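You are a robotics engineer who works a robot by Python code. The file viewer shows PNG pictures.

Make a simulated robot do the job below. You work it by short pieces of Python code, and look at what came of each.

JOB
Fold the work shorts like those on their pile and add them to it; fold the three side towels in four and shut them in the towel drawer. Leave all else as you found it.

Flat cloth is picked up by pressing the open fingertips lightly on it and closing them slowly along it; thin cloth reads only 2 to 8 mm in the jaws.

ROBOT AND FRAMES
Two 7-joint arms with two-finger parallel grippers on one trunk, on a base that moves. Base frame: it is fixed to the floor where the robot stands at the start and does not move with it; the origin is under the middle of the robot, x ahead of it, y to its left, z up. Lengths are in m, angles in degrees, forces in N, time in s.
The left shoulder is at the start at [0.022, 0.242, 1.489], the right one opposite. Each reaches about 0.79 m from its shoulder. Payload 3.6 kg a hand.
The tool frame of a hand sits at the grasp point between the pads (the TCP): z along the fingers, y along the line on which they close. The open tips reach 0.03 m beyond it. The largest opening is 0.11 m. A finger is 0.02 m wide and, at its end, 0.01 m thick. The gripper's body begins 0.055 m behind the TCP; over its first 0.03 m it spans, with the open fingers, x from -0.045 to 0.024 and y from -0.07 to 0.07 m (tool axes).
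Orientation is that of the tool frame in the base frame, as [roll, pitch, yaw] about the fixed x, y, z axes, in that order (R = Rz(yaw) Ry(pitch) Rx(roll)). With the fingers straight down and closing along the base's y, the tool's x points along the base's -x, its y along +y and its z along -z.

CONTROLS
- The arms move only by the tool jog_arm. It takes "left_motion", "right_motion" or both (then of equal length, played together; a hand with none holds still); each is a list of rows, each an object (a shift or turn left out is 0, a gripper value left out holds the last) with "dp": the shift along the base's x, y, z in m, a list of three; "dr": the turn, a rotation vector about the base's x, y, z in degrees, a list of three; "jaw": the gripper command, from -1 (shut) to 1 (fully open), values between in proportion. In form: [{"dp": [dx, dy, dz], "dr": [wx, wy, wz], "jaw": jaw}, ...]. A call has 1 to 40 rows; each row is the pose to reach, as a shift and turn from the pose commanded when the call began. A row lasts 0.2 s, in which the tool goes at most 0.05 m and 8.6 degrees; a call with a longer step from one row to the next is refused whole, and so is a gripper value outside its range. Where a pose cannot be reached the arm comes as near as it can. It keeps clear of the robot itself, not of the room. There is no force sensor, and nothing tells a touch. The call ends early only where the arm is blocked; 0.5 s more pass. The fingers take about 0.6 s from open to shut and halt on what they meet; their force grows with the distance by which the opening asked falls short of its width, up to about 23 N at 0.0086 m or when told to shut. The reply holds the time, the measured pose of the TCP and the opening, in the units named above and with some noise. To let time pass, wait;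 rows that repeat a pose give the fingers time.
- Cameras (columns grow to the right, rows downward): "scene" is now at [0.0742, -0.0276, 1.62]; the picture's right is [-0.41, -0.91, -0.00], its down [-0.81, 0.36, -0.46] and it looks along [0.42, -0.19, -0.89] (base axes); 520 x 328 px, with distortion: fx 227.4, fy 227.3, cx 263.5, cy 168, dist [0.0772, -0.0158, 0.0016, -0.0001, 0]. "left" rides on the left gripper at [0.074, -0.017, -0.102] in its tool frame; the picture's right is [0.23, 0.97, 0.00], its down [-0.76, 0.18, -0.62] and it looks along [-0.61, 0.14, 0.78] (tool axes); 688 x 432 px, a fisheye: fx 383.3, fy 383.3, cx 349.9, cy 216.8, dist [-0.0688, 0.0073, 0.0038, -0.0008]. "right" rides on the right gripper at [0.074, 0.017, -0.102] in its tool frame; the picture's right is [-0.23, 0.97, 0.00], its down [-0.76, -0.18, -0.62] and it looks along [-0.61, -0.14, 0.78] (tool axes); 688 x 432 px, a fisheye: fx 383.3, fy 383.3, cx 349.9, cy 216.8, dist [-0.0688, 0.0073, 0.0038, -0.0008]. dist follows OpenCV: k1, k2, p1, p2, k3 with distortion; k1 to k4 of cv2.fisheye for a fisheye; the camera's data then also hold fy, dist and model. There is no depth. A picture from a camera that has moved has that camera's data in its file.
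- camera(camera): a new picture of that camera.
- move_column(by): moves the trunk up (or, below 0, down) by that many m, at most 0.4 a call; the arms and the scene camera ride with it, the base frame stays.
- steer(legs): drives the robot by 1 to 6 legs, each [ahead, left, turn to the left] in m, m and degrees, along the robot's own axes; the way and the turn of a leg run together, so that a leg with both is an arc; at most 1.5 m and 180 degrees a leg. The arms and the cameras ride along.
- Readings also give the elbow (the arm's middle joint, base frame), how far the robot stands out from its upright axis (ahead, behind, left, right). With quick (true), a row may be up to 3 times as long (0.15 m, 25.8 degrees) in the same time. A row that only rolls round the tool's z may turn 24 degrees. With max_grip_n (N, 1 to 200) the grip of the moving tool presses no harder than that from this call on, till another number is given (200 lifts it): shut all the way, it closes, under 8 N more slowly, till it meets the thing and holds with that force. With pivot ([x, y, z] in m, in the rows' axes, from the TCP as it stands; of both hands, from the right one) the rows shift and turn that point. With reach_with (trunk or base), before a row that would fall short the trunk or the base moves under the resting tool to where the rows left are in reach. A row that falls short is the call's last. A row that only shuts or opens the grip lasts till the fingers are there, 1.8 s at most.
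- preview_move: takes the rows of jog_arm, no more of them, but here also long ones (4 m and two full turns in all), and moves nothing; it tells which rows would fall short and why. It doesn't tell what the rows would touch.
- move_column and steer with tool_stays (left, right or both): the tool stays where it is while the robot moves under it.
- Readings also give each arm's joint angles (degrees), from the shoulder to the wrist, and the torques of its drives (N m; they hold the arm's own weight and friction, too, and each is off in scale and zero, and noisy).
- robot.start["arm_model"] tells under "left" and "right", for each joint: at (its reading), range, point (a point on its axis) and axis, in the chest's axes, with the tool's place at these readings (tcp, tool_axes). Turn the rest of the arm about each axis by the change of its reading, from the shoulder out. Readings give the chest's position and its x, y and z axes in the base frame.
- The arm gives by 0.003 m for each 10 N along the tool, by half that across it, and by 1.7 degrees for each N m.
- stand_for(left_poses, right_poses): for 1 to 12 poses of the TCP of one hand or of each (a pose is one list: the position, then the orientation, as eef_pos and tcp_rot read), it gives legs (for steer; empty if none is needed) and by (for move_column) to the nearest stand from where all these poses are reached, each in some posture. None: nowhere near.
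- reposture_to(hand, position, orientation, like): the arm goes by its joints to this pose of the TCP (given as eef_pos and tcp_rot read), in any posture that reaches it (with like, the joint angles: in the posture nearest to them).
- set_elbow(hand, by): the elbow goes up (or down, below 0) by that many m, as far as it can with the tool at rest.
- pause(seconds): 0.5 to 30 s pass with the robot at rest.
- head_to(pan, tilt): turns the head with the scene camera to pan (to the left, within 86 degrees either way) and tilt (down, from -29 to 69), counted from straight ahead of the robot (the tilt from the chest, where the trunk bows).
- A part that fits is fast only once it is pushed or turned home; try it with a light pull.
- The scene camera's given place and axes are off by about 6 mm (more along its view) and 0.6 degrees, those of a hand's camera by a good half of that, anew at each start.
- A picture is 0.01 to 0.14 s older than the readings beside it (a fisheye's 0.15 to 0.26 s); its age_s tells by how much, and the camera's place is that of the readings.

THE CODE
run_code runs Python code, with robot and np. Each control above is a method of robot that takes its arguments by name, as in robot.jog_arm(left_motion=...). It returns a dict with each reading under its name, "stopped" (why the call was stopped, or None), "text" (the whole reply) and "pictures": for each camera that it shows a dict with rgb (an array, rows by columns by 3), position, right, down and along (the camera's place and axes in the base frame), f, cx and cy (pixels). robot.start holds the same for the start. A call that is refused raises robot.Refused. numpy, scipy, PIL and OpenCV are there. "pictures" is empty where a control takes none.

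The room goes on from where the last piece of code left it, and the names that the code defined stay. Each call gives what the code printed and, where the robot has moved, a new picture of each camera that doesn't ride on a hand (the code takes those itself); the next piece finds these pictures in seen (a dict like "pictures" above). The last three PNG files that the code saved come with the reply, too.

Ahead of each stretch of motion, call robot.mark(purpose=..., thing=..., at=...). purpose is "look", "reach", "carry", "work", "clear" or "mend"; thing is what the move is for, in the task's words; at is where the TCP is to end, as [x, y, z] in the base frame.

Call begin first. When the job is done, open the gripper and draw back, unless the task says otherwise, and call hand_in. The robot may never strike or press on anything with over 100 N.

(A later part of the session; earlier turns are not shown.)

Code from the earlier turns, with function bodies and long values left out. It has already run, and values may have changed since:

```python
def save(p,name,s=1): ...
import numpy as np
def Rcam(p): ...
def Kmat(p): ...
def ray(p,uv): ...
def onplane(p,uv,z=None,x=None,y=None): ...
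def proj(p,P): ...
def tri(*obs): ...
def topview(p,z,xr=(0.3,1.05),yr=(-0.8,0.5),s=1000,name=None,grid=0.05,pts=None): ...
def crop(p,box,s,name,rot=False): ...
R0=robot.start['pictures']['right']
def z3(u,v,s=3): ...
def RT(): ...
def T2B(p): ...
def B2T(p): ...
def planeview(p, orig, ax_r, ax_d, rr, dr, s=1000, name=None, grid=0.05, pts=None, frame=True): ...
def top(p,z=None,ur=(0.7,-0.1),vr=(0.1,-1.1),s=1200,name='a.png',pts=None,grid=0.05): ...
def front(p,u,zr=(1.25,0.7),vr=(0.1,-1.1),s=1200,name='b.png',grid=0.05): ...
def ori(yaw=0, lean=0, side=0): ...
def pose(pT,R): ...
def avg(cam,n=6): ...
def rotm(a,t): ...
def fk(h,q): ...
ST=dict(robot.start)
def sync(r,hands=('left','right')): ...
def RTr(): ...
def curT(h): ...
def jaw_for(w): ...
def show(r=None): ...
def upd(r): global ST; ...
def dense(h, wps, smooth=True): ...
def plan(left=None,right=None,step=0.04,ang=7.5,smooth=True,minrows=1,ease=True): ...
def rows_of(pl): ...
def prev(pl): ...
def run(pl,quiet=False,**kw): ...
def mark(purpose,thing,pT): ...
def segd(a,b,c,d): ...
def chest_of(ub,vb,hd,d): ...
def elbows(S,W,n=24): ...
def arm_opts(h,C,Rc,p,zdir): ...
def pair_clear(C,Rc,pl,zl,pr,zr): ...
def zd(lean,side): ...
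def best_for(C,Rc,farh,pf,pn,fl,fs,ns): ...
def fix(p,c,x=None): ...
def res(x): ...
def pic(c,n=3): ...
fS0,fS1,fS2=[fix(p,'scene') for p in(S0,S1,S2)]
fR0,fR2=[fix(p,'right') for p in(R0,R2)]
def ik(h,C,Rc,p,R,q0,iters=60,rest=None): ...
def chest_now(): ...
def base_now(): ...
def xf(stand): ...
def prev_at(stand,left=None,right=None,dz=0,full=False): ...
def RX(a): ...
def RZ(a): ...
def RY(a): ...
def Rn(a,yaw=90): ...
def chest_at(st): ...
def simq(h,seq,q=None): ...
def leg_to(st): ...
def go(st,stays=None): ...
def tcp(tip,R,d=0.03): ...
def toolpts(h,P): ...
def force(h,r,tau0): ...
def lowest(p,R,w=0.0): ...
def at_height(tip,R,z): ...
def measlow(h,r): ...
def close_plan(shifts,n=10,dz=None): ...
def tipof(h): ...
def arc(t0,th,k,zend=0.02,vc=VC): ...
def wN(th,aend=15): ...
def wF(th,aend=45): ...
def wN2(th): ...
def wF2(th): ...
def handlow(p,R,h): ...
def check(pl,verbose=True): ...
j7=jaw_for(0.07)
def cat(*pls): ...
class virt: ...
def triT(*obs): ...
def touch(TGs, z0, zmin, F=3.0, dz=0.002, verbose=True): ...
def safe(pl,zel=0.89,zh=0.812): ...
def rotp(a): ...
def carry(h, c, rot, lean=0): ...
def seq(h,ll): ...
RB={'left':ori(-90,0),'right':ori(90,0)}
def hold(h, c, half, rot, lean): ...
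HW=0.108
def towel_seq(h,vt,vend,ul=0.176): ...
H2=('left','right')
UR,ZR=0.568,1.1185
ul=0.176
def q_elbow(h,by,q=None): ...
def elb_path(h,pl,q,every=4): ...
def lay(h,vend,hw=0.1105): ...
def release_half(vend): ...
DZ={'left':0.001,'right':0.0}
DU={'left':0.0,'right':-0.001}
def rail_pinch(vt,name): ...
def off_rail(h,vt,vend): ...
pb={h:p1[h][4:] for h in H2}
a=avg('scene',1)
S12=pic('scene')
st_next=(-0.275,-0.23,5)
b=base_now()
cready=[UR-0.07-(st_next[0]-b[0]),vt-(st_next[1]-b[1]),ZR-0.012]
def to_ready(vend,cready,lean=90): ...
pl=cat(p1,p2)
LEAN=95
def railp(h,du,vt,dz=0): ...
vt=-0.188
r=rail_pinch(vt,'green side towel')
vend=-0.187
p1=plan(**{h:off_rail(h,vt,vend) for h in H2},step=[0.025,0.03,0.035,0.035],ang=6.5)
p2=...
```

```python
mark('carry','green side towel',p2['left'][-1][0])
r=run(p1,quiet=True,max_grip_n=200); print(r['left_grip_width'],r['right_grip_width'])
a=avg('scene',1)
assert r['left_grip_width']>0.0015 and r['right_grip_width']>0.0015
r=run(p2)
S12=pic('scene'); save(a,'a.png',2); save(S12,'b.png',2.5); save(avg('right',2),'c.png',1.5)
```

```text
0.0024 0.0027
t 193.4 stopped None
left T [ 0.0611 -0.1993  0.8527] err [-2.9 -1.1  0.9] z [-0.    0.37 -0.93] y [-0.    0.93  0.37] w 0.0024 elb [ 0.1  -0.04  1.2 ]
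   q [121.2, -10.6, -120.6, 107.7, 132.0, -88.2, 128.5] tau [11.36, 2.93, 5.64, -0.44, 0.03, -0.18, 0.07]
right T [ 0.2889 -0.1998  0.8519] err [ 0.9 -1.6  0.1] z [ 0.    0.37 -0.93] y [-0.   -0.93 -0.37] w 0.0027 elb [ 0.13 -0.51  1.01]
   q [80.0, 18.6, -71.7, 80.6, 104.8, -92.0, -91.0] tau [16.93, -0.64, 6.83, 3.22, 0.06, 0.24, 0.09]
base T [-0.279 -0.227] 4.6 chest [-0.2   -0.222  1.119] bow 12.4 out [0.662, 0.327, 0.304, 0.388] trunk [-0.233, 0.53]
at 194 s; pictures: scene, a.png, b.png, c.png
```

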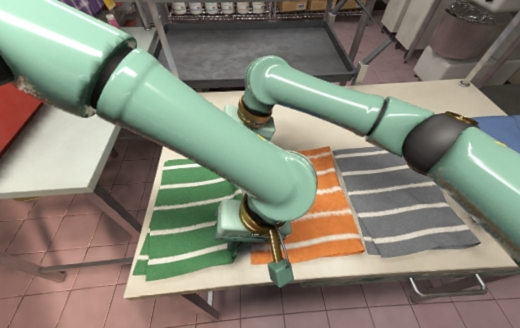

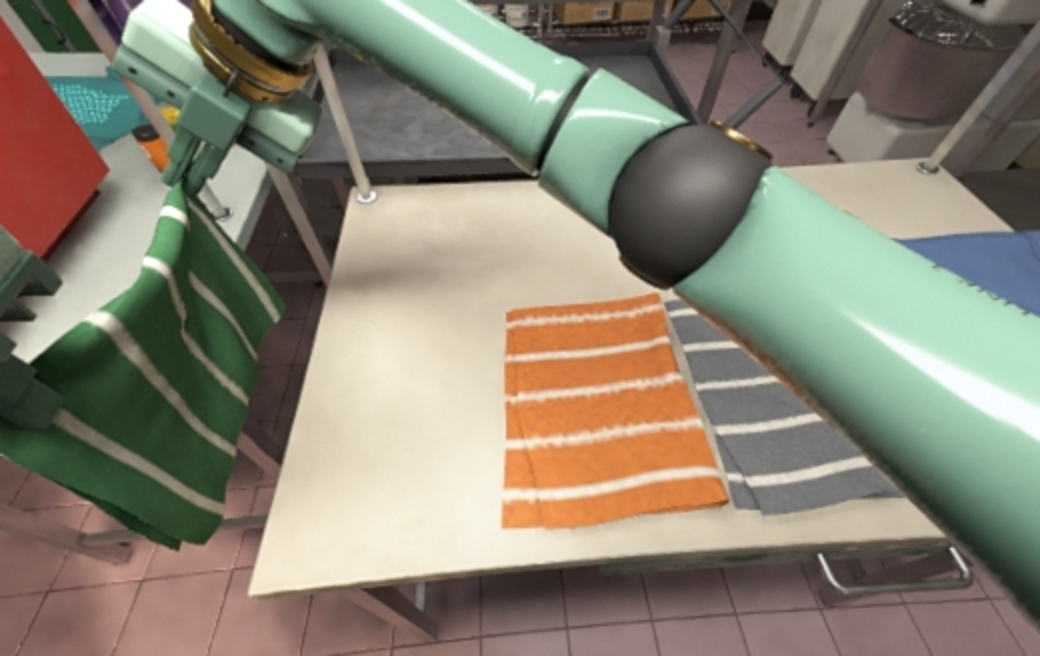

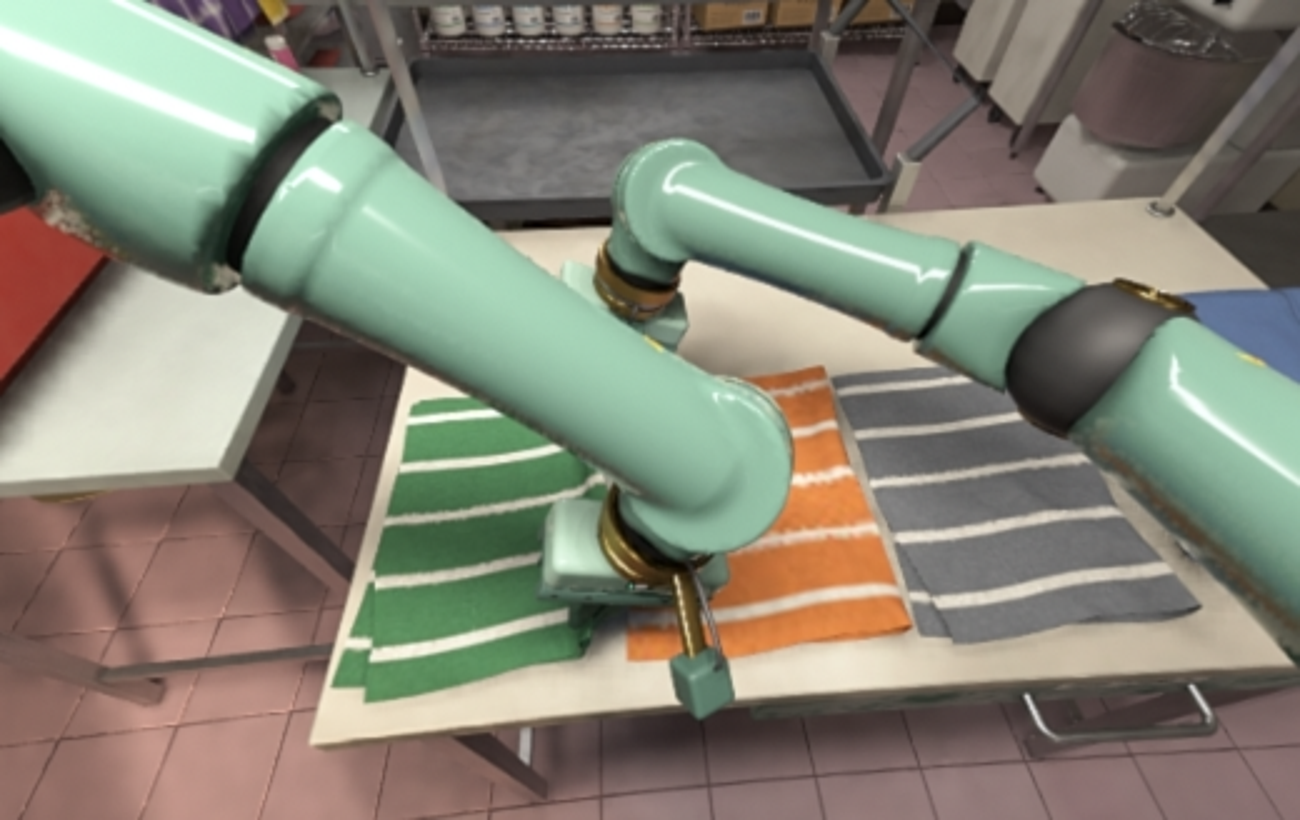

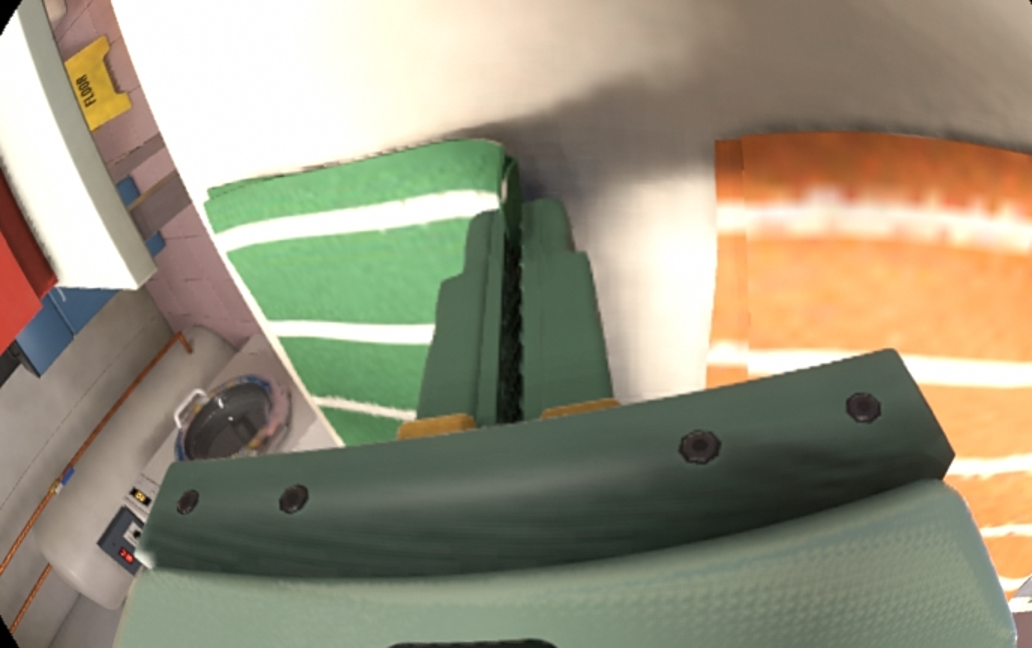

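```python
D=(-0.51,-0.36,0); f=xf(D)
RH=RY(-60)*RB['right']
wl=f(tcp([-0.02,-0.17,0.95],RB['left']),RB['left']); wr=f(tcp([-0.10,-0.625,0.90],RH),RH)
p1=release_half(vend)
with virt(p1):
    j=jaw_for(0.05)
    p2=plan(left=[hold('left',[ul+0.006,vend-0.022,0.86],0.1105,90,12)+(jaw_for(0.035),),hold('left',[ul+0.05,vend+0.0,0.93],HW,55,5)+(j,),wl+(j7,)],
            right=[hold('right',[ul+0.006,vend-0.022,0.86],0.1105,90,22)+(jaw_for(0.035),),hold('right',[ul+0.02,vend-0.08,0.93],HW,50,25)+(j,),wr+(j,)],step=[0.025,0.04,0.045],ang=8.2)
pl=cat(p1,p2)
if safe(pl,zel=0.89,zh=0.85):
    mark('clear','green side towel',p2['left'][-1][0])
    r=run(pl,quiet=True)
    S14=pic('scene'); top(S14,z=0.803,ur=(0.45,-0.08),vr=(0.05,-0.75),s=1400,name='a.png')
    mark('reach','towel drawer handle',[-0.05,-0.625,0.73])
    r=go(D)
    S15=pic('scene'); R15=pic('right'); save(S15,'b.png',2.5); save(R15,'c.png',1.5)
```

```text
rows 18 | right hand would fall short: row 15, 16, 17, 18 (row 15: joint 4 at its end (1 is at the shoulder); short by 0.015 m and 4.0 degrees; the last pose is in reach with the trunk moved by 0.1 m; with reach_with the robot looks for a place from which the rows are in reach)
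left lowest elbow [0.024 0.235 1.151] end [0.02 0.24 1.15] lowest hand part [ 0.109 -0.286  0.878] q end [ 111.   44.  -91.  108.  135. -114.   12.]
right lowest elbow [ 0.129 -0.512  1.008] end [-0.   -0.73  1.1 ] lowest hand part [ 0.243 -0.286  0.878] q end [ 107.   68. -145.  142.    3.  -85.   51.]
at 194 s; pictures: scene
```

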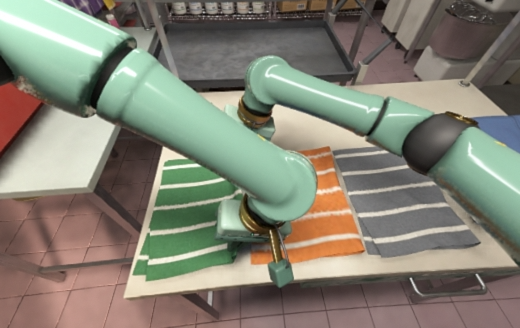

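```python
RH0=RY(-45)*RB['right']; wr=f(tcp([-0.045,-0.625,0.875],RH0),RH0)
with virt(p1):
    p2=plan(left=[hold('left',[ul+0.006,vend-0.022,0.86],0.1105,90,12)+(jaw_for(0.035),),hold('left',[ul+0.05,vend+0.0,0.93],HW,55,5)+(j,),wl+(j7,)],
            right=[hold('right',[ul+0.006,vend-0.022,0.86],0.1105,90,22)+(jaw_for(0.035),),hold('right',[ul+0.02,vend-0.08,0.92],HW,50,25)+(j,),wr+(j,)],step=[0.025,0.04,0.045],ang=8.2)
pl=cat(p1,p2)
print(prev_at(D,None,[(tcp([-0.045,-0.625,0.875],RH0),RH0)]+[(tcp([u,-0.625,z],RH),RH) for u,z in((-0.09,0.76),(-0.03,0.715),(-0.15,0.715),(-0.25,0.715),(-0.36,0.715),(-0.40,0.74))]))
if safe(pl,zel=0.89,zh=0.85):
    mark('clear','green side towel',p2['left'][-1][0])
    r=run(pl,quiet=True)
    S14=pic('scene'); top(S14,z=0.803,ur=(0.45,-0.08),vr=(0.05,-0.75),s=1400,name='a.png')
    mark('reach','towel drawer handle',[-0.05,-0.625,0.73])
    r=go(D)
    S15=pic('scene'); R15=pic('right'); save(S15,'b.png',2.5); save(R15,'c.png',1.5)
```

```text
right hand would fall short: row 1, 2 (row 1: joint 4 at its end (1 is at the shoulder); short by 0.022 m and 7.0 degrees; another posture of the arm reaches the last pose
rows 17 | right hand would fall short: row 16, 17 (row 16: joint 4 at its end (1 is at the shoulder); short by 0.005 m and 1.0 degrees; the last pose is in reach with the trunk moved by 0.05 m; with reach_with the robot looks for a place from which the rows are in reach)
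left lowest elbow [0.024 0.235 1.151] end [0.02 0.24 1.15] lowest hand part [ 0.109 -0.286  0.878] q end [ 111.   44.  -91.  108.  135. -114.   12.]
right lowest elbow [ 0.129 -0.512  1.008] end [-0.03 -0.74  1.06] lowest hand part [ 0.243 -0.286  0.878] q end [ 74.  72. -82. 142.  52. -87.  14.]
at 194 s; pictures: scene
```

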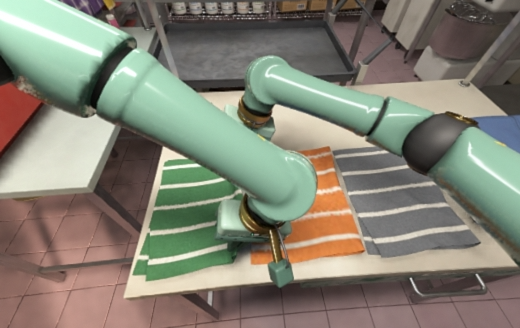

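```python
D=(-0.53,-0.33,0); f=xf(D)
RH0=RY(-20)*RB['right']; RH=RY(-55)*RB['right']
wl=f(tcp([-0.04,-0.14,0.95],RB['left']),RB['left']); wr=f(tcp([-0.085,-0.625,0.875],RH0),RH0)
with virt(p1):
    p2=plan(left=[hold('left',[ul+0.006,vend-0.022,0.86],0.1105,90,12)+(jaw_for(0.035),),hold('left',[ul+0.05,vend+0.0,0.93],HW,55,5)+(j,),wl+(j7,)],
            right=[hold('right',[ul+0.006,vend-0.022,0.86],0.1105,90,22)+(jaw_for(0.035),),hold('right',[ul+0.02,vend-0.08,0.92],HW,50,20)+(j,),wr+(j,)],step=[0.025,0.04,0.045],ang=8.2)
pl=cat(p1,p2)
RHm=RY(-42)*RB['right']
print(prev_at(D,None,[(tcp([-0.085,-0.625,0.875],RH0),RH0),(tcp([-0.08,-0.625,0.78],RHm),RHm)]+[(tcp([u,-0.625,z],RH),RH) for u,z in((-0.03,0.715),(-0.15,0.715),(-0.25,0.715),(-0.36,0.715),(-0.40,0.74))]))
if safe(pl,zel=0.89,zh=0.85):
    mark('clear','green side towel',p2['left'][-1][0])
    r=run(pl,quiet=True)
    S14=pic('scene'); top(S14,z=0.803,ur=(0.45,-0.08),vr=(0.05,-0.75),s=1400,name='a.png')
    mark('reach','towel drawer handle',[-0.05,-0.625,0.73])
    r=go(D)
    S15=pic('scene'); R15=pic('right'); save(S15,'b.png',2.5); save(R15,'c.png',1.5)
```

```text
every row is in reach
rows 17 | every row is in reach
left lowest elbow [0.024 0.235 1.151] end [0.02 0.24 1.15] lowest hand part [ 0.109 -0.286  0.878] q end [ 111.   44.  -91.  108.  135. -114.   12.]
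right lowest elbow [ 0.129 -0.512  1.008] end [-0.03 -0.74  1.09] lowest hand part [ 0.243 -0.286  0.878] q end [ 87.  74. -80. 136.  94. -96.   2.]
leg [-0.255 -0.093 -4.6  ] stopped None
t 200.1 stopped None
left T [-0.0385 -0.1397  0.9795] err [0. 0. 0.] z [-0.01 -0.   -1.  ] y [ 1.    0.01 -0.01] w 0.0698 elb [-0.19  0.11  1.15]
   q [111.6, 44.0, -91.1, 108.4, 135.5, -113.7, 12.1] tau [13.76, -0.83, 7.45, -0.3, 0.05, -0.06, 0.04]
right T [-0.0925 -0.6268  0.9041] err [0. 0. 0.] z [ 0.34  0.01 -0.94] y [-0.94 -0.   -0.34] w 0.0497 elb [-0.32 -0.87  1.09]
   q [85.9, 74.8, -79.1, 136.4, 94.5, -95.6, 1.7] tau [8.48, 1.37, 6.22, 0.91, -0.21, -0.06, 0.06]
base T [-0.526 -0.336] 0.1 chest [-0.449 -0.333  1.118] bow 12.6 out [0.546, 0.301, 0.501, 0.601] trunk [-0.231, 0.532]
at 200 s; pictures: scene, a.png, b.png, c.png
```

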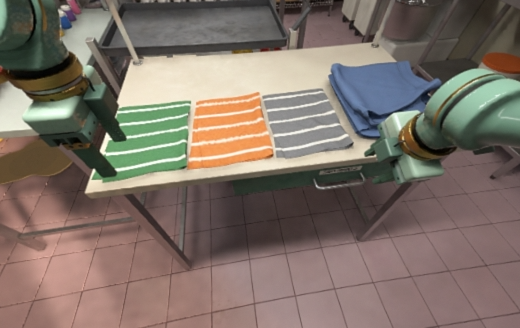

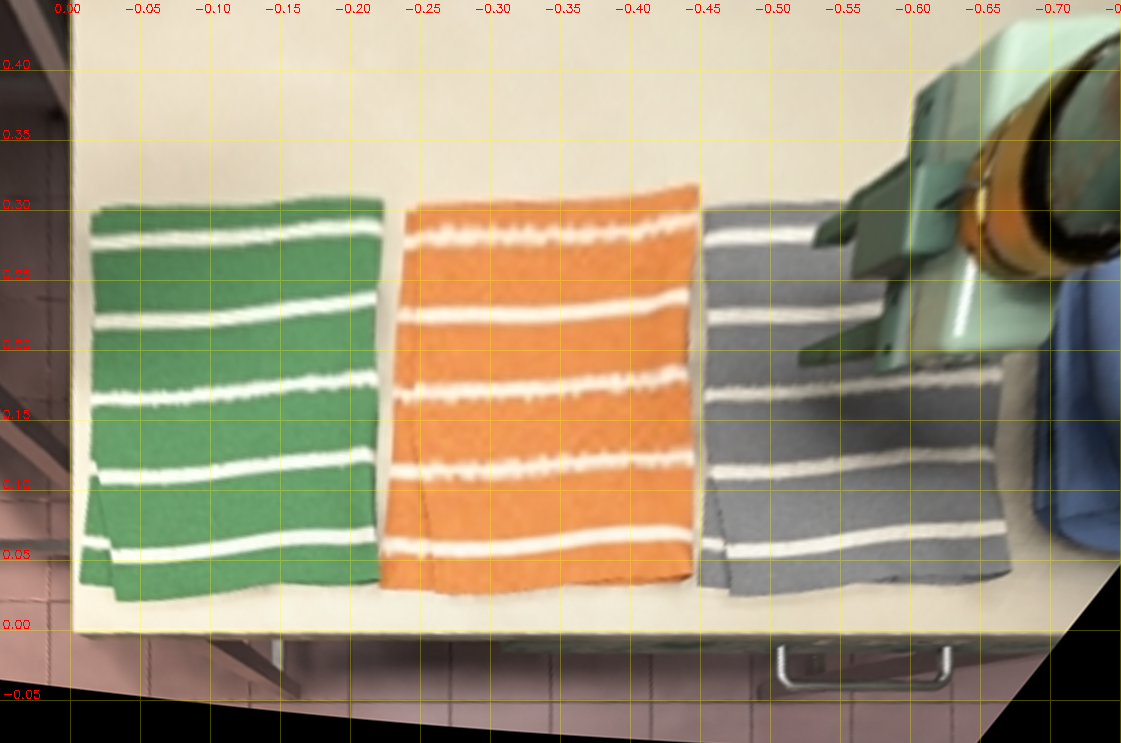

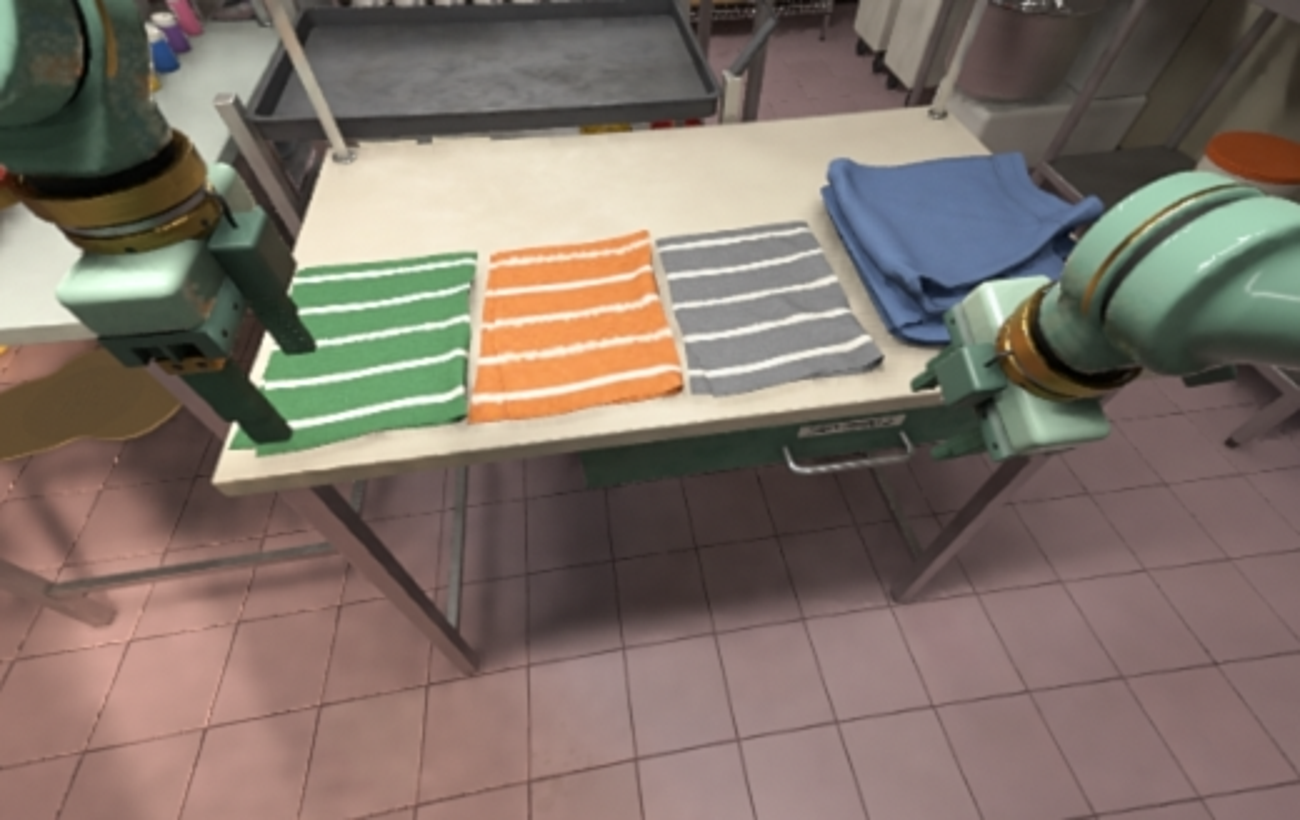

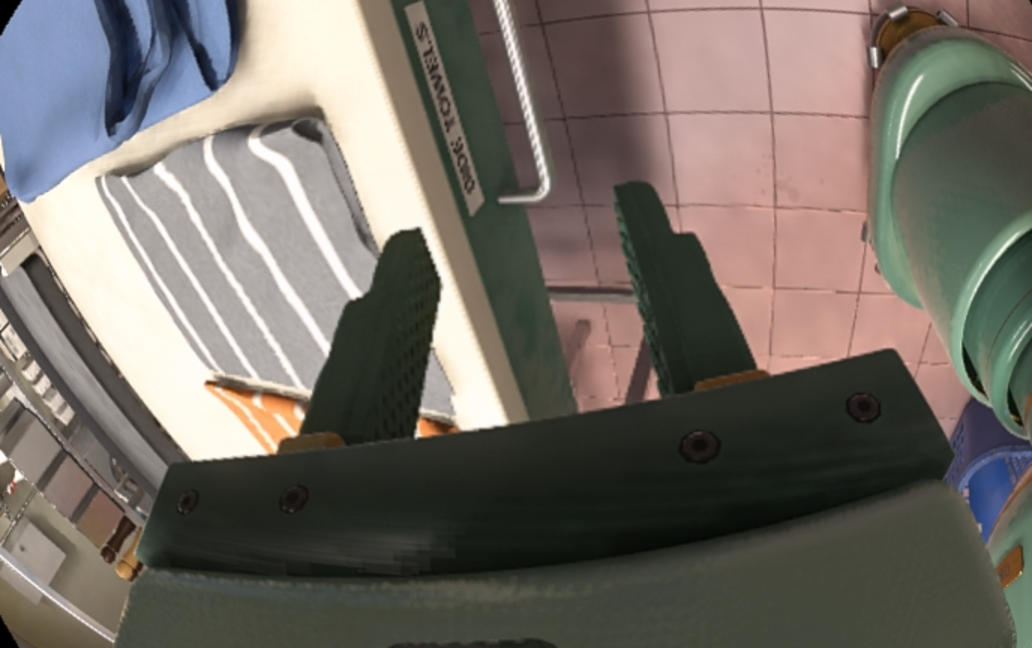

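```python
X,e=tri((S15,z3(786,449,2.5)),(R15,z3(501,201,1.5)),(fS2,z3(1176,808)),(fR2,z3(253,189,1.5)));print('left post base',B2T(X).round(4),e)
X,e=tri((S15,z3(798,467,2.5)),(R15,z3(541,194,1.5)),(fS2,z3(1206,844)),(fR2,z3(236,159,1.5)));print('left bend',B2T(X).round(4),e)
X,e=tri((S15,z3(901,431,2.5)),(fS2,z3(1320,779)),(fR2,z3(138,240,1.5)));print('right post base',B2T(X).round(4),e)
# bar line from planes
A=[];bb=[]
for p,uv in((S15,z3(855,464,2.5)),(R15,z3(521,75,1.5)),(fR2,z3(182,176,1.5)),(fS2,z3(1277,834)),(fix(R0,'right'),z3(535,342,1.5))):
    d=RT().T@ray(p,uv); o=B2T(p['position']); n=np.array([d[2],-d[0]]); n/=np.linalg.norm(n); A.append(n); bb.append(n@o[[0,2]])
s_=np.linalg.lstsq(np.array(A),np.array(bb),rcond=None)[0]; print('bar u,z',s_,np.array(A)@s_-bb)
```

```text
left post base [ 0.0036 -0.5575  0.7194] [0.002  0.0029 0.001  0.0012]
left bend [-0.0241 -0.5614  0.72  ] [0.0026 0.0039 0.0033 0.0026]
right post base [ 0.0056 -0.6977  0.717 ] [0.0018 0.0016 0.0002]
bar u,z [-0.02833158  0.71661555] [ 0.00010103  0.00344824 -0.00107056 -0.00124133 -0.0013096 ]
at 200 s; pictures: none, as the robot has not moved
```

```python
RH=RY(-62)*RB['right']; zH=RH.as_matrix()[:,2]; BAR=np.array([-0.028,-0.627,0.717]); jh=jaw_for(0.034)
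def hpose(d,back=0): return (tcp(BAR+zH*(0.012-back)+[-d,0,0],RH),RH)
pl=plan(right=[(tcp([-0.085,-0.627,0.78],RHm),RHm,jh),hpose(0,0.04)+(jh,),hpose(0)+(jh,)],step=[0.04,0.03,0.012])
if prev(pl):
    check(pl); r=run(pl,quiet=True)
    a=avg('right',2)
    mark('work','towel drawer, open it',hpose(0.28)[0])
    r=run({'right':[hpose(0)+(-1.0,)]},quiet=True); print(r['right_grip_width']); t0_=np.array(r['right_joint torques'])
    assert 0.004<r['right_grip_width']<0.016
    r=run(plan(right=[hpose(0.20)],step=0.02)); print(force('right',r,t0_))
    S16=pic('scene'); save(a,'a.png',1.2); save(S16,'b.png',2.5); save(avg('right',2),'c.png',1.5)
```

```text
rows 11 | every row is in reach
right lowest elbow [-0.324 -0.837  0.979] end [-0.32 -0.84  0.98] lowest hand part [-0.125 -0.582  0.689] q end [ 51.  63. -93. 115. -13. -67.  38.]
0.0095
t 206.2 stopped None
left T [-0.0388 -0.1397  0.9797] err [-0.3  0.1  0.2] z [-0. -0. -1.] y [ 1.    0.01 -0.  ] w 0.0698 elb [-0.19  0.1   1.15]
   q [111.7, 44.0, -91.1, 108.4, 135.6, -113.7, 12.1] tau [13.97, -0.92, 7.43, -0.18, -0.01, -0.06, 0.05]
right T [-0.2416 -0.628   0.7291] err [ 2.3 -1.   3.6] z [ 0.89 -0.   -0.46] y [-0.46 -0.   -0.89] w 0.0097 elb [-0.4  -0.86  0.99]
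   q [26.8, 71.1, -102.2, 131.1, -33.4, -94.1, 56.6] tau [-1.89, 4.08, -2.37, 5.05, 0.83, 1.07, -0.04]
base T [-0.526 -0.336] 0.1 chest [-0.449 -0.333  1.117] bow 12.6 out [0.545, 0.301, 0.501, 0.594] trunk [-0.231, 0.532]
[14.45151796 -0.15145955 -3.81821606]
at 206 s; pictures: scene, a.png, b.png, c.png
```

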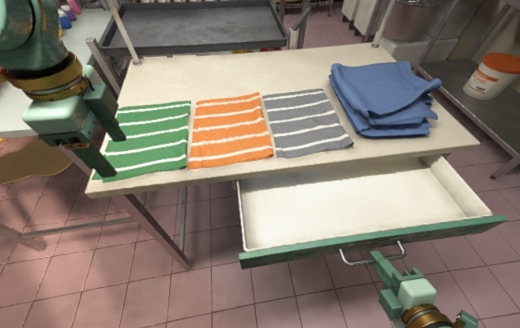

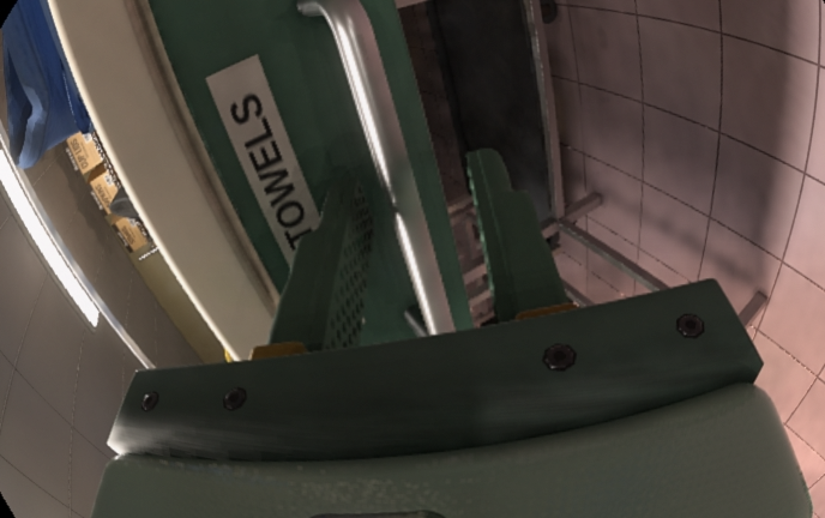

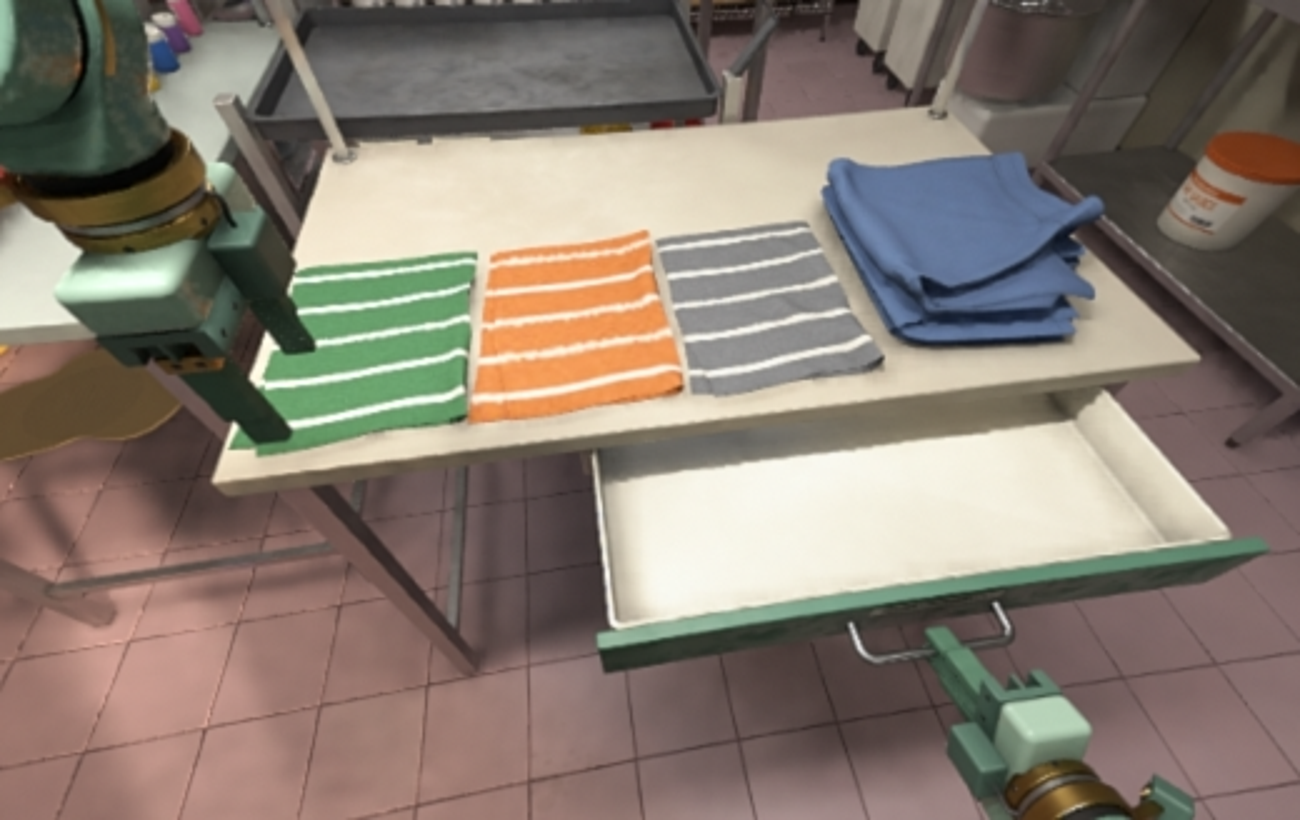

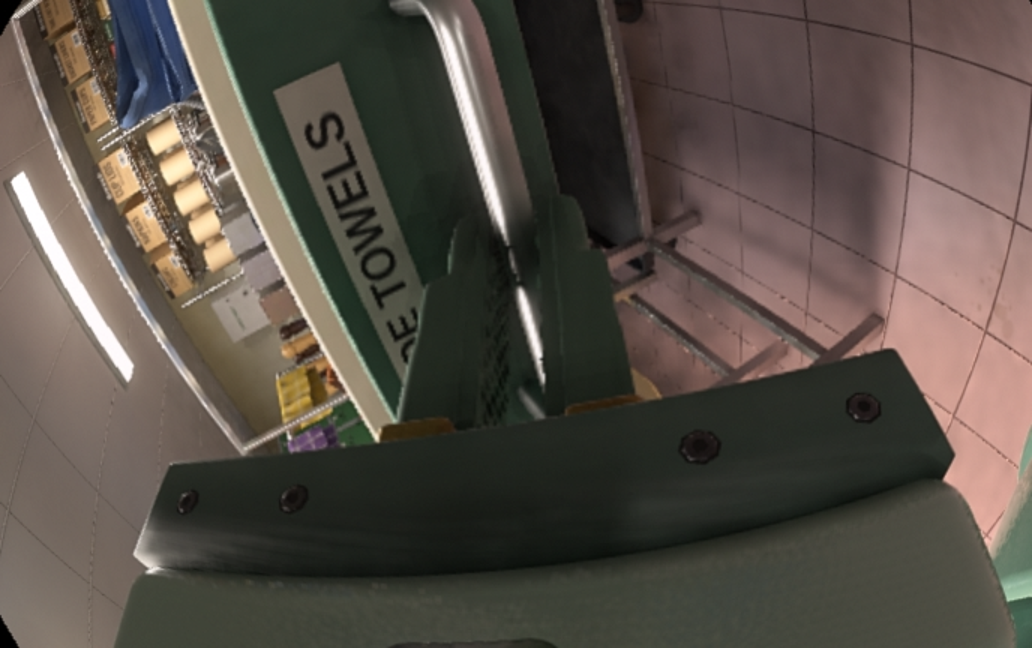

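```python
crop(S16,(225,140,515,285),5,'a.png')
for nm,uv in dict(panelTL=(598,634),panelTLf=(601,650),panelBL=(606,672),panelTR=(1256,539)).items():
    d=RT().T@ray(S16,z3(*uv,2.5)); o=B2T(S16['position']); print(nm,[(o+d*(u-o[0])/d[0]).round(3).tolist() for u in(-0.195,-0.177)])
for nm,uv in dict(sideRtop_front=(1226,535),sideRtop_back=(1101,390),sideLtop_front=(613,624),sideLtop_back=(594,452)).items():
    print(nm,[B2T(onplane(S16,z3(*uv,2.5),z=z)).round(3).tolist() for z in(0.75,0.76)])
for nm,uv in dict(floorRback=(1072,422),floorRfront=(1165,541),floorLback=(606,484),floorLfront=(622,620)).items():
    print(nm,[B2T(onplane(S16,z3(*uv,2.5),z=z)).round(3).tolist() for z in(0.68,0.69,0.70)])
L16=pic('left'); save(L16,'b.png',1.5)
```

```text
panelTL [[-0.195, -0.329, 0.799], [-0.177, -0.326, 0.742]]
panelTLf [[-0.195, -0.328, 0.757], [-0.177, -0.326, 0.695]]
panelBL [[-0.195, -0.328, 0.688], [-0.177, -0.325, 0.618]]
panelTR [[-0.195, -0.893, 0.794], [-0.177, -0.96, 0.737]]
sideRtop_front [[-0.174, -0.921, 0.75], [-0.177, -0.91, 0.76]]
sideRtop_back [[0.007, -0.922, 0.75], [0.0, -0.911, 0.76]]
sideLtop_front [[-0.173, -0.34, 0.75], [-0.177, -0.341, 0.76]]
sideLtop_back [[0.011, -0.34, 0.75], [0.004, -0.341, 0.76]]
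floorRback [[0.012, -0.935, 0.68], [0.006, -0.924, 0.69], [0.0, -0.914, 0.7]]
floorRfront [[-0.149, -0.933, 0.68], [-0.152, -0.923, 0.69], [-0.155, -0.913, 0.7]]
floorLback [[0.012, -0.349, 0.68], [0.005, -0.349, 0.69], [-0.001, -0.349, 0.7]]
floorLfront [[-0.148, -0.348, 0.68], [-0.151, -0.348, 0.69], [-0.154, -0.349, 0.7]]
at 206 s; pictures: a.png, b.png
```

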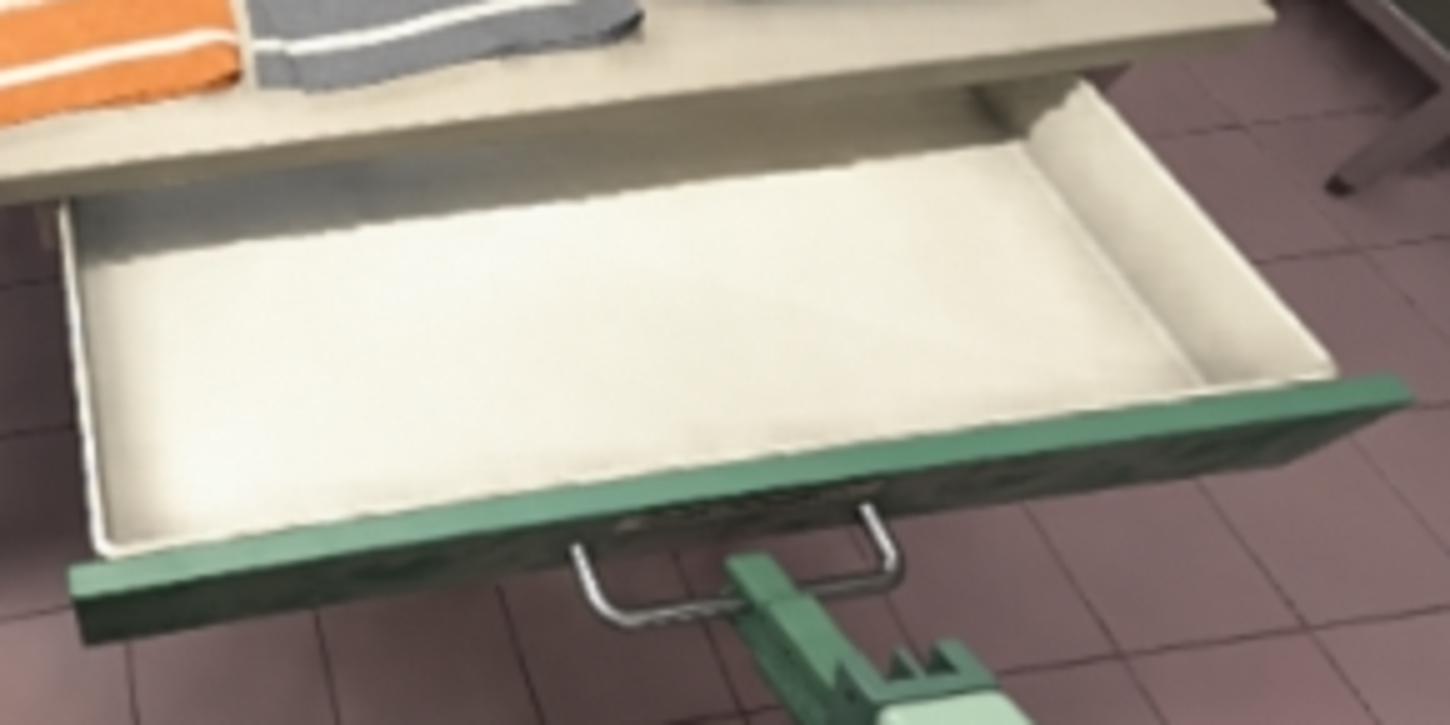

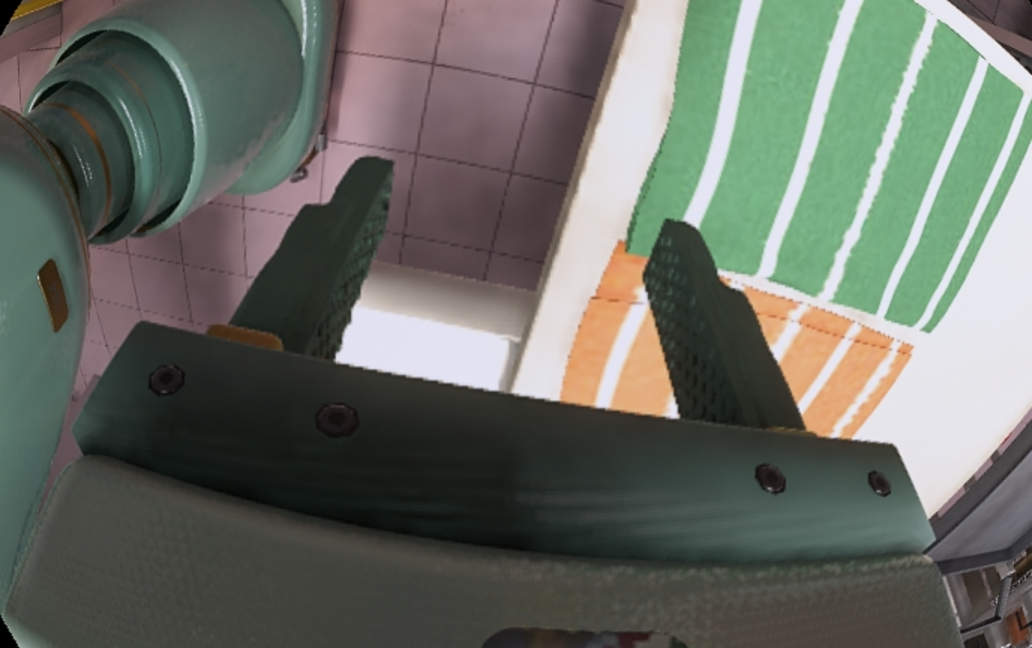

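```python
print(prev(plan(right=[hpose(0.345)],step=0.02)))
for d in (0.25,0.295,0.34):
    r=run(plan(right=[hpose(d)],step=0.012,ease=False),quiet=True)
    err=B2T(r['right_eef_pos'])-curT('right')[0]; bar=B2T(onplane(pic('scene',1),[0,0],z=0.7))
    print(d,(err*1000).round(1),r['right_grip_width'],r['right_joint torques'])
    if err[0]>0.005 or r['right_grip_width']<0.006: break
S16=pic('scene'); save(S16,'b.png',2.5); save(avg('right',2),'c.png',1.5); top(S16,z=0.70,ur=(0.2,-0.45),vr=(-0.2,-1.05),s=1200,name='a.png')
```

```text
rows 9 | every row is in reach
True
0.25 [ 1.4 -0.8  4.6] 0.0097 [-3.32, 4.24, -3.32, 4.15, 1.08, 1.59, 0.0]
0.295 [ 2.  -1.8  3.1] 0.0097 [-4.13, 4.87, -3.71, 4.09, 0.67, 1.35, 0.07]
0.34 [ 0.5 -1.2 -1.8] 0.0 [-2.57, 5.46, -2.02, 5.87, -0.65, -0.65, 0.04]
at 211 s; pictures: scene, b.png, c.png, a.png
```

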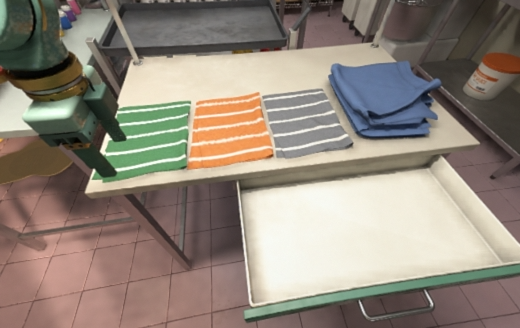

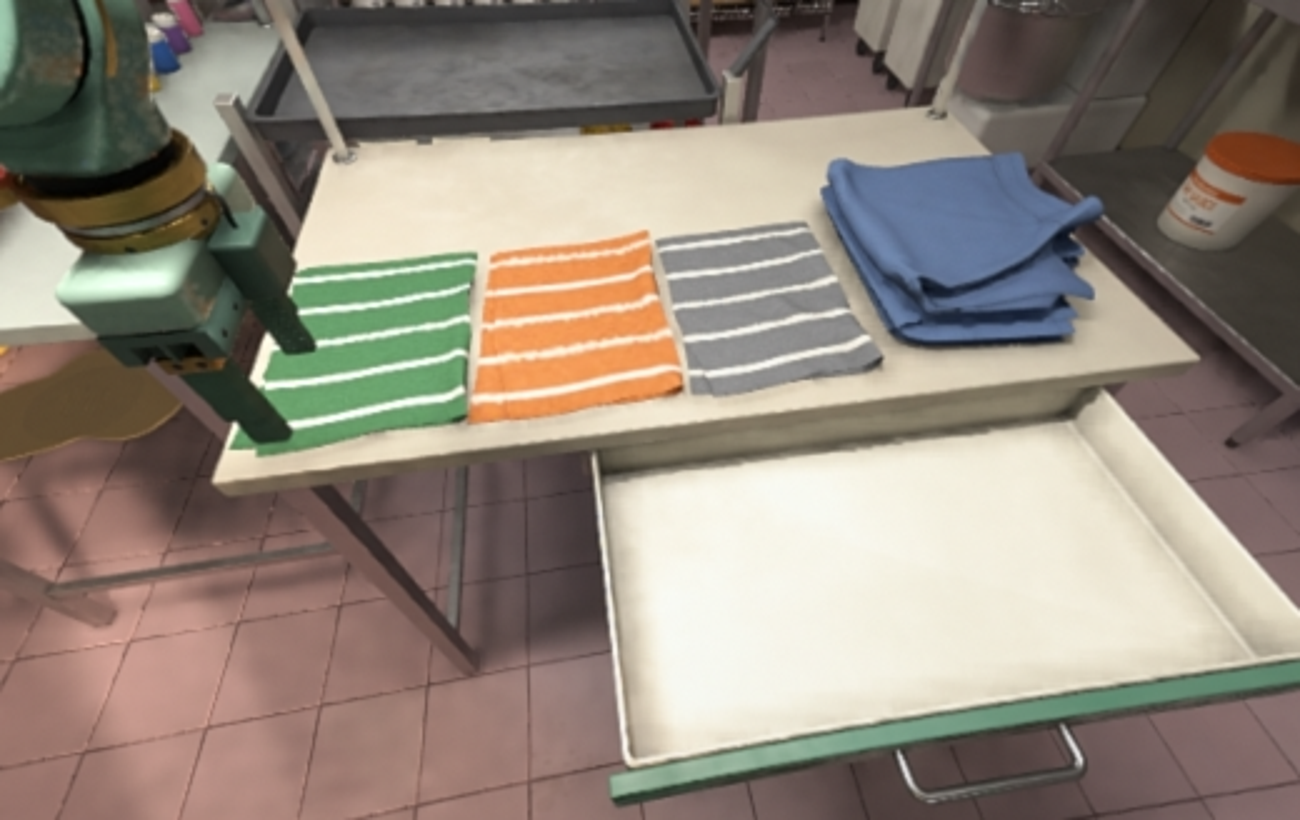

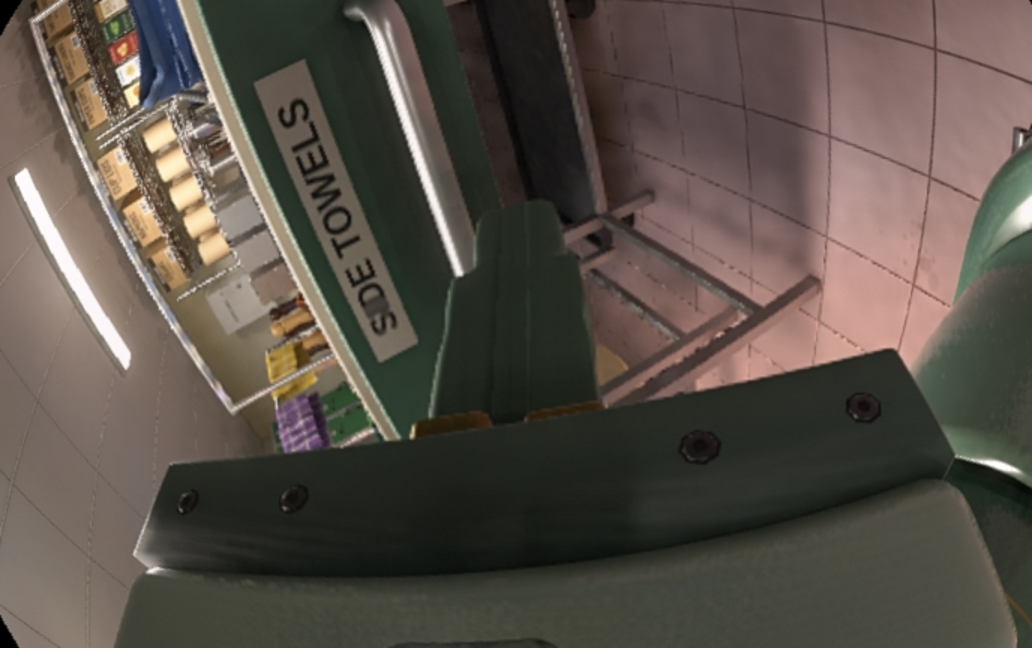

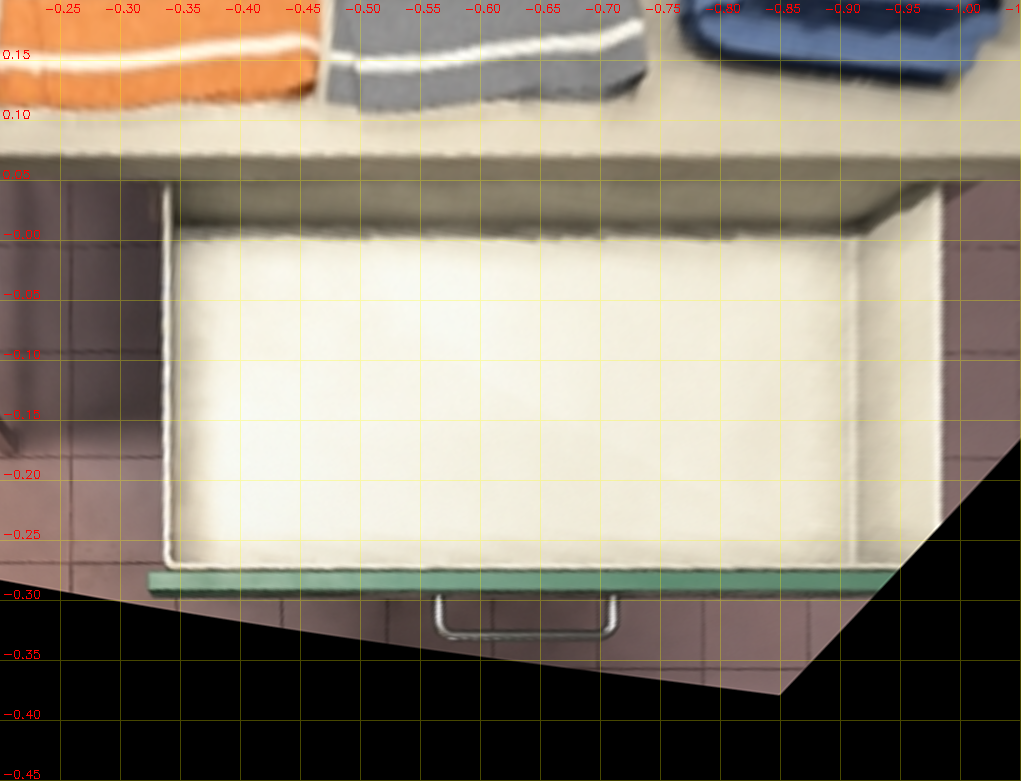

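```python
ZF=0.70; UD=-0.143
def pick_hold(h,c,hw,rot): return hold(h,c,hw,rot,0)
def to_drawer(h,vend,hw):
    L=h=='left'
    return [hold(h,[UD,vend+0.135,0.865],hw,90,3 if L else 25),hold(h,[UD,vend+0.105,0.80],hw,90,8 if L else 25),hold(h,[UD,vend+0.035,0.742],hw,90,16 if L else 20),hold(h,[UD,vend,0.725],hw,90,19)]
hw=0.081
for pk,st,ve,vp in [((-0.44,-0.13,0),(-0.56,-0.50,5),-0.472,-0.117),((-0.46,-0.34,0),(-0.56,-0.68,5),-0.647,-0.337),((-0.475,-0.555,0),(-0.56,-0.85,5),-0.822,-0.558)]:
    f1=xf(pk); f2=xf(st); W={}
    for h in H2:
        W[h]=[f1(*pick_hold(h,[0.17,vp,0.803],hw,0)),f1(*hold(h,[0.13,vp,0.95],hw,25,5))]+[f2(*w) for w in to_drawer(h,ve,hw)]
    pre=[(tcp([-0.365,-0.64,0.76],RY(-70)*RB['right']),RY(-70)*RB['right']),(tcp([-0.28,-0.69,0.82],RY(-65)*RB['right']),RY(-65)*RB['right']),(tcp([-0.10,-0.62,0.89],RY(-30)*RB['right']),RY(-30)*RB['right'])]
    print(pk,st,prev_at(tuple(base_now()),[curT('left')]*3+W['left'],pre+W['right']))
```

```text
(-0.44, -0.13, 0) (-0.56, -0.5, 5) right hand would fall short: row 2, 3, 4, 5, 6, 7, 8, 9 (row 2: joint 4 at its end (1 is at the shoulder); short by 0.006 m and 0.0 degrees; another posture of the arm reaches the last pose
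(-0.46, -0.34, 0) (-0.56, -0.68, 5) right hand would fall short: row 2, 3, 4, 5, 6, 7, 8, 9 (row 2: joint 4 at its end (1 is at the shoulder); short by 0.006 m and 0.0 degrees; another posture of the arm reaches the last pose
(-0.475, -0.555, 0) (-0.56, -0.85, 5) right hand would fall short: row 2, 3, 4, 5, 6, 7, 8, 9 (row 2: joint 4 at its end (1 is at the shoulder); short by 0.006 m and 0.0 degrees; another posture of the arm reaches the last pose
at 211 s; pictures: scene
```

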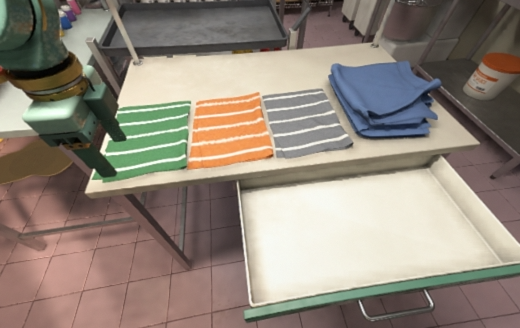

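```python
print(ST['right_joint angles'],B2T(ST['right_elbow']))
def RRt(l): return RY(-l)*RB['right']
pre=[curT('right'),(tcp([-0.365,-0.63,0.76],RRt(62)),RRt(62)),(tcp([-0.30,-0.62,0.82],RRt(50)),RRt(50)),(tcp([-0.12,-0.50,0.89],RRt(20)),RRt(20))]
for pk,st,ve,vp in [((-0.44,-0.13,0),(-0.56,-0.50,5),-0.472,-0.117),((-0.46,-0.34,0),(-0.56,-0.68,5),-0.647,-0.337),((-0.475,-0.555,0),(-0.56,-0.85,5),-0.822,-0.558)]:
    f0=xf((-0.44,-0.13,0)); f1=xf(pk); f2=xf(st); W={}
    for h in H2:
        W[h]=[f1(*pick_hold(h,[0.17,vp,0.803],hw,0)),f1(*hold(h,[0.13,vp,0.95],hw,25,5))]+[f2(*w) for w in to_drawer(h,ve,hw)]
    print(pk,st,prev_at(tuple(base_now()),[curT('left')]*4+W['left'],[f0(*w) for w in pre]+W['right']))
```

```text
[6.6, 67.2, -108.9, 125.2, -44.1, -114.7, 71.5] [-0.44928569 -0.85502401  0.9667    ]
(-0.44, -0.13, 0) (-0.56, -0.5, 5) right hand would fall short: row 4, 5, 6, 7, 8, 9, 10 (row 4: joint 4 at its end (1 is at the shoulder); short by 0.164 m and 20.0 degrees; another posture of the arm reaches the last pose
(-0.46, -0.34, 0) (-0.56, -0.68, 5) right hand would fall short: row 4, 5, 6, 7, 8, 9, 10 (row 4: joint 4 at its end (1 is at the shoulder); short by 0.164 m and 20.0 degrees; another posture of the arm reaches the last pose
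(-0.475, -0.555, 0) (-0.56, -0.85, 5) right hand would fall short: row 4, 5, 6, 7, 8, 9, 10 (row 4: joint 4 at its end (1 is at the shoulder); short by 0.164 m and 20.0 degrees; another posture of the arm reaches the last pose
at 211 s; pictures: scene
```

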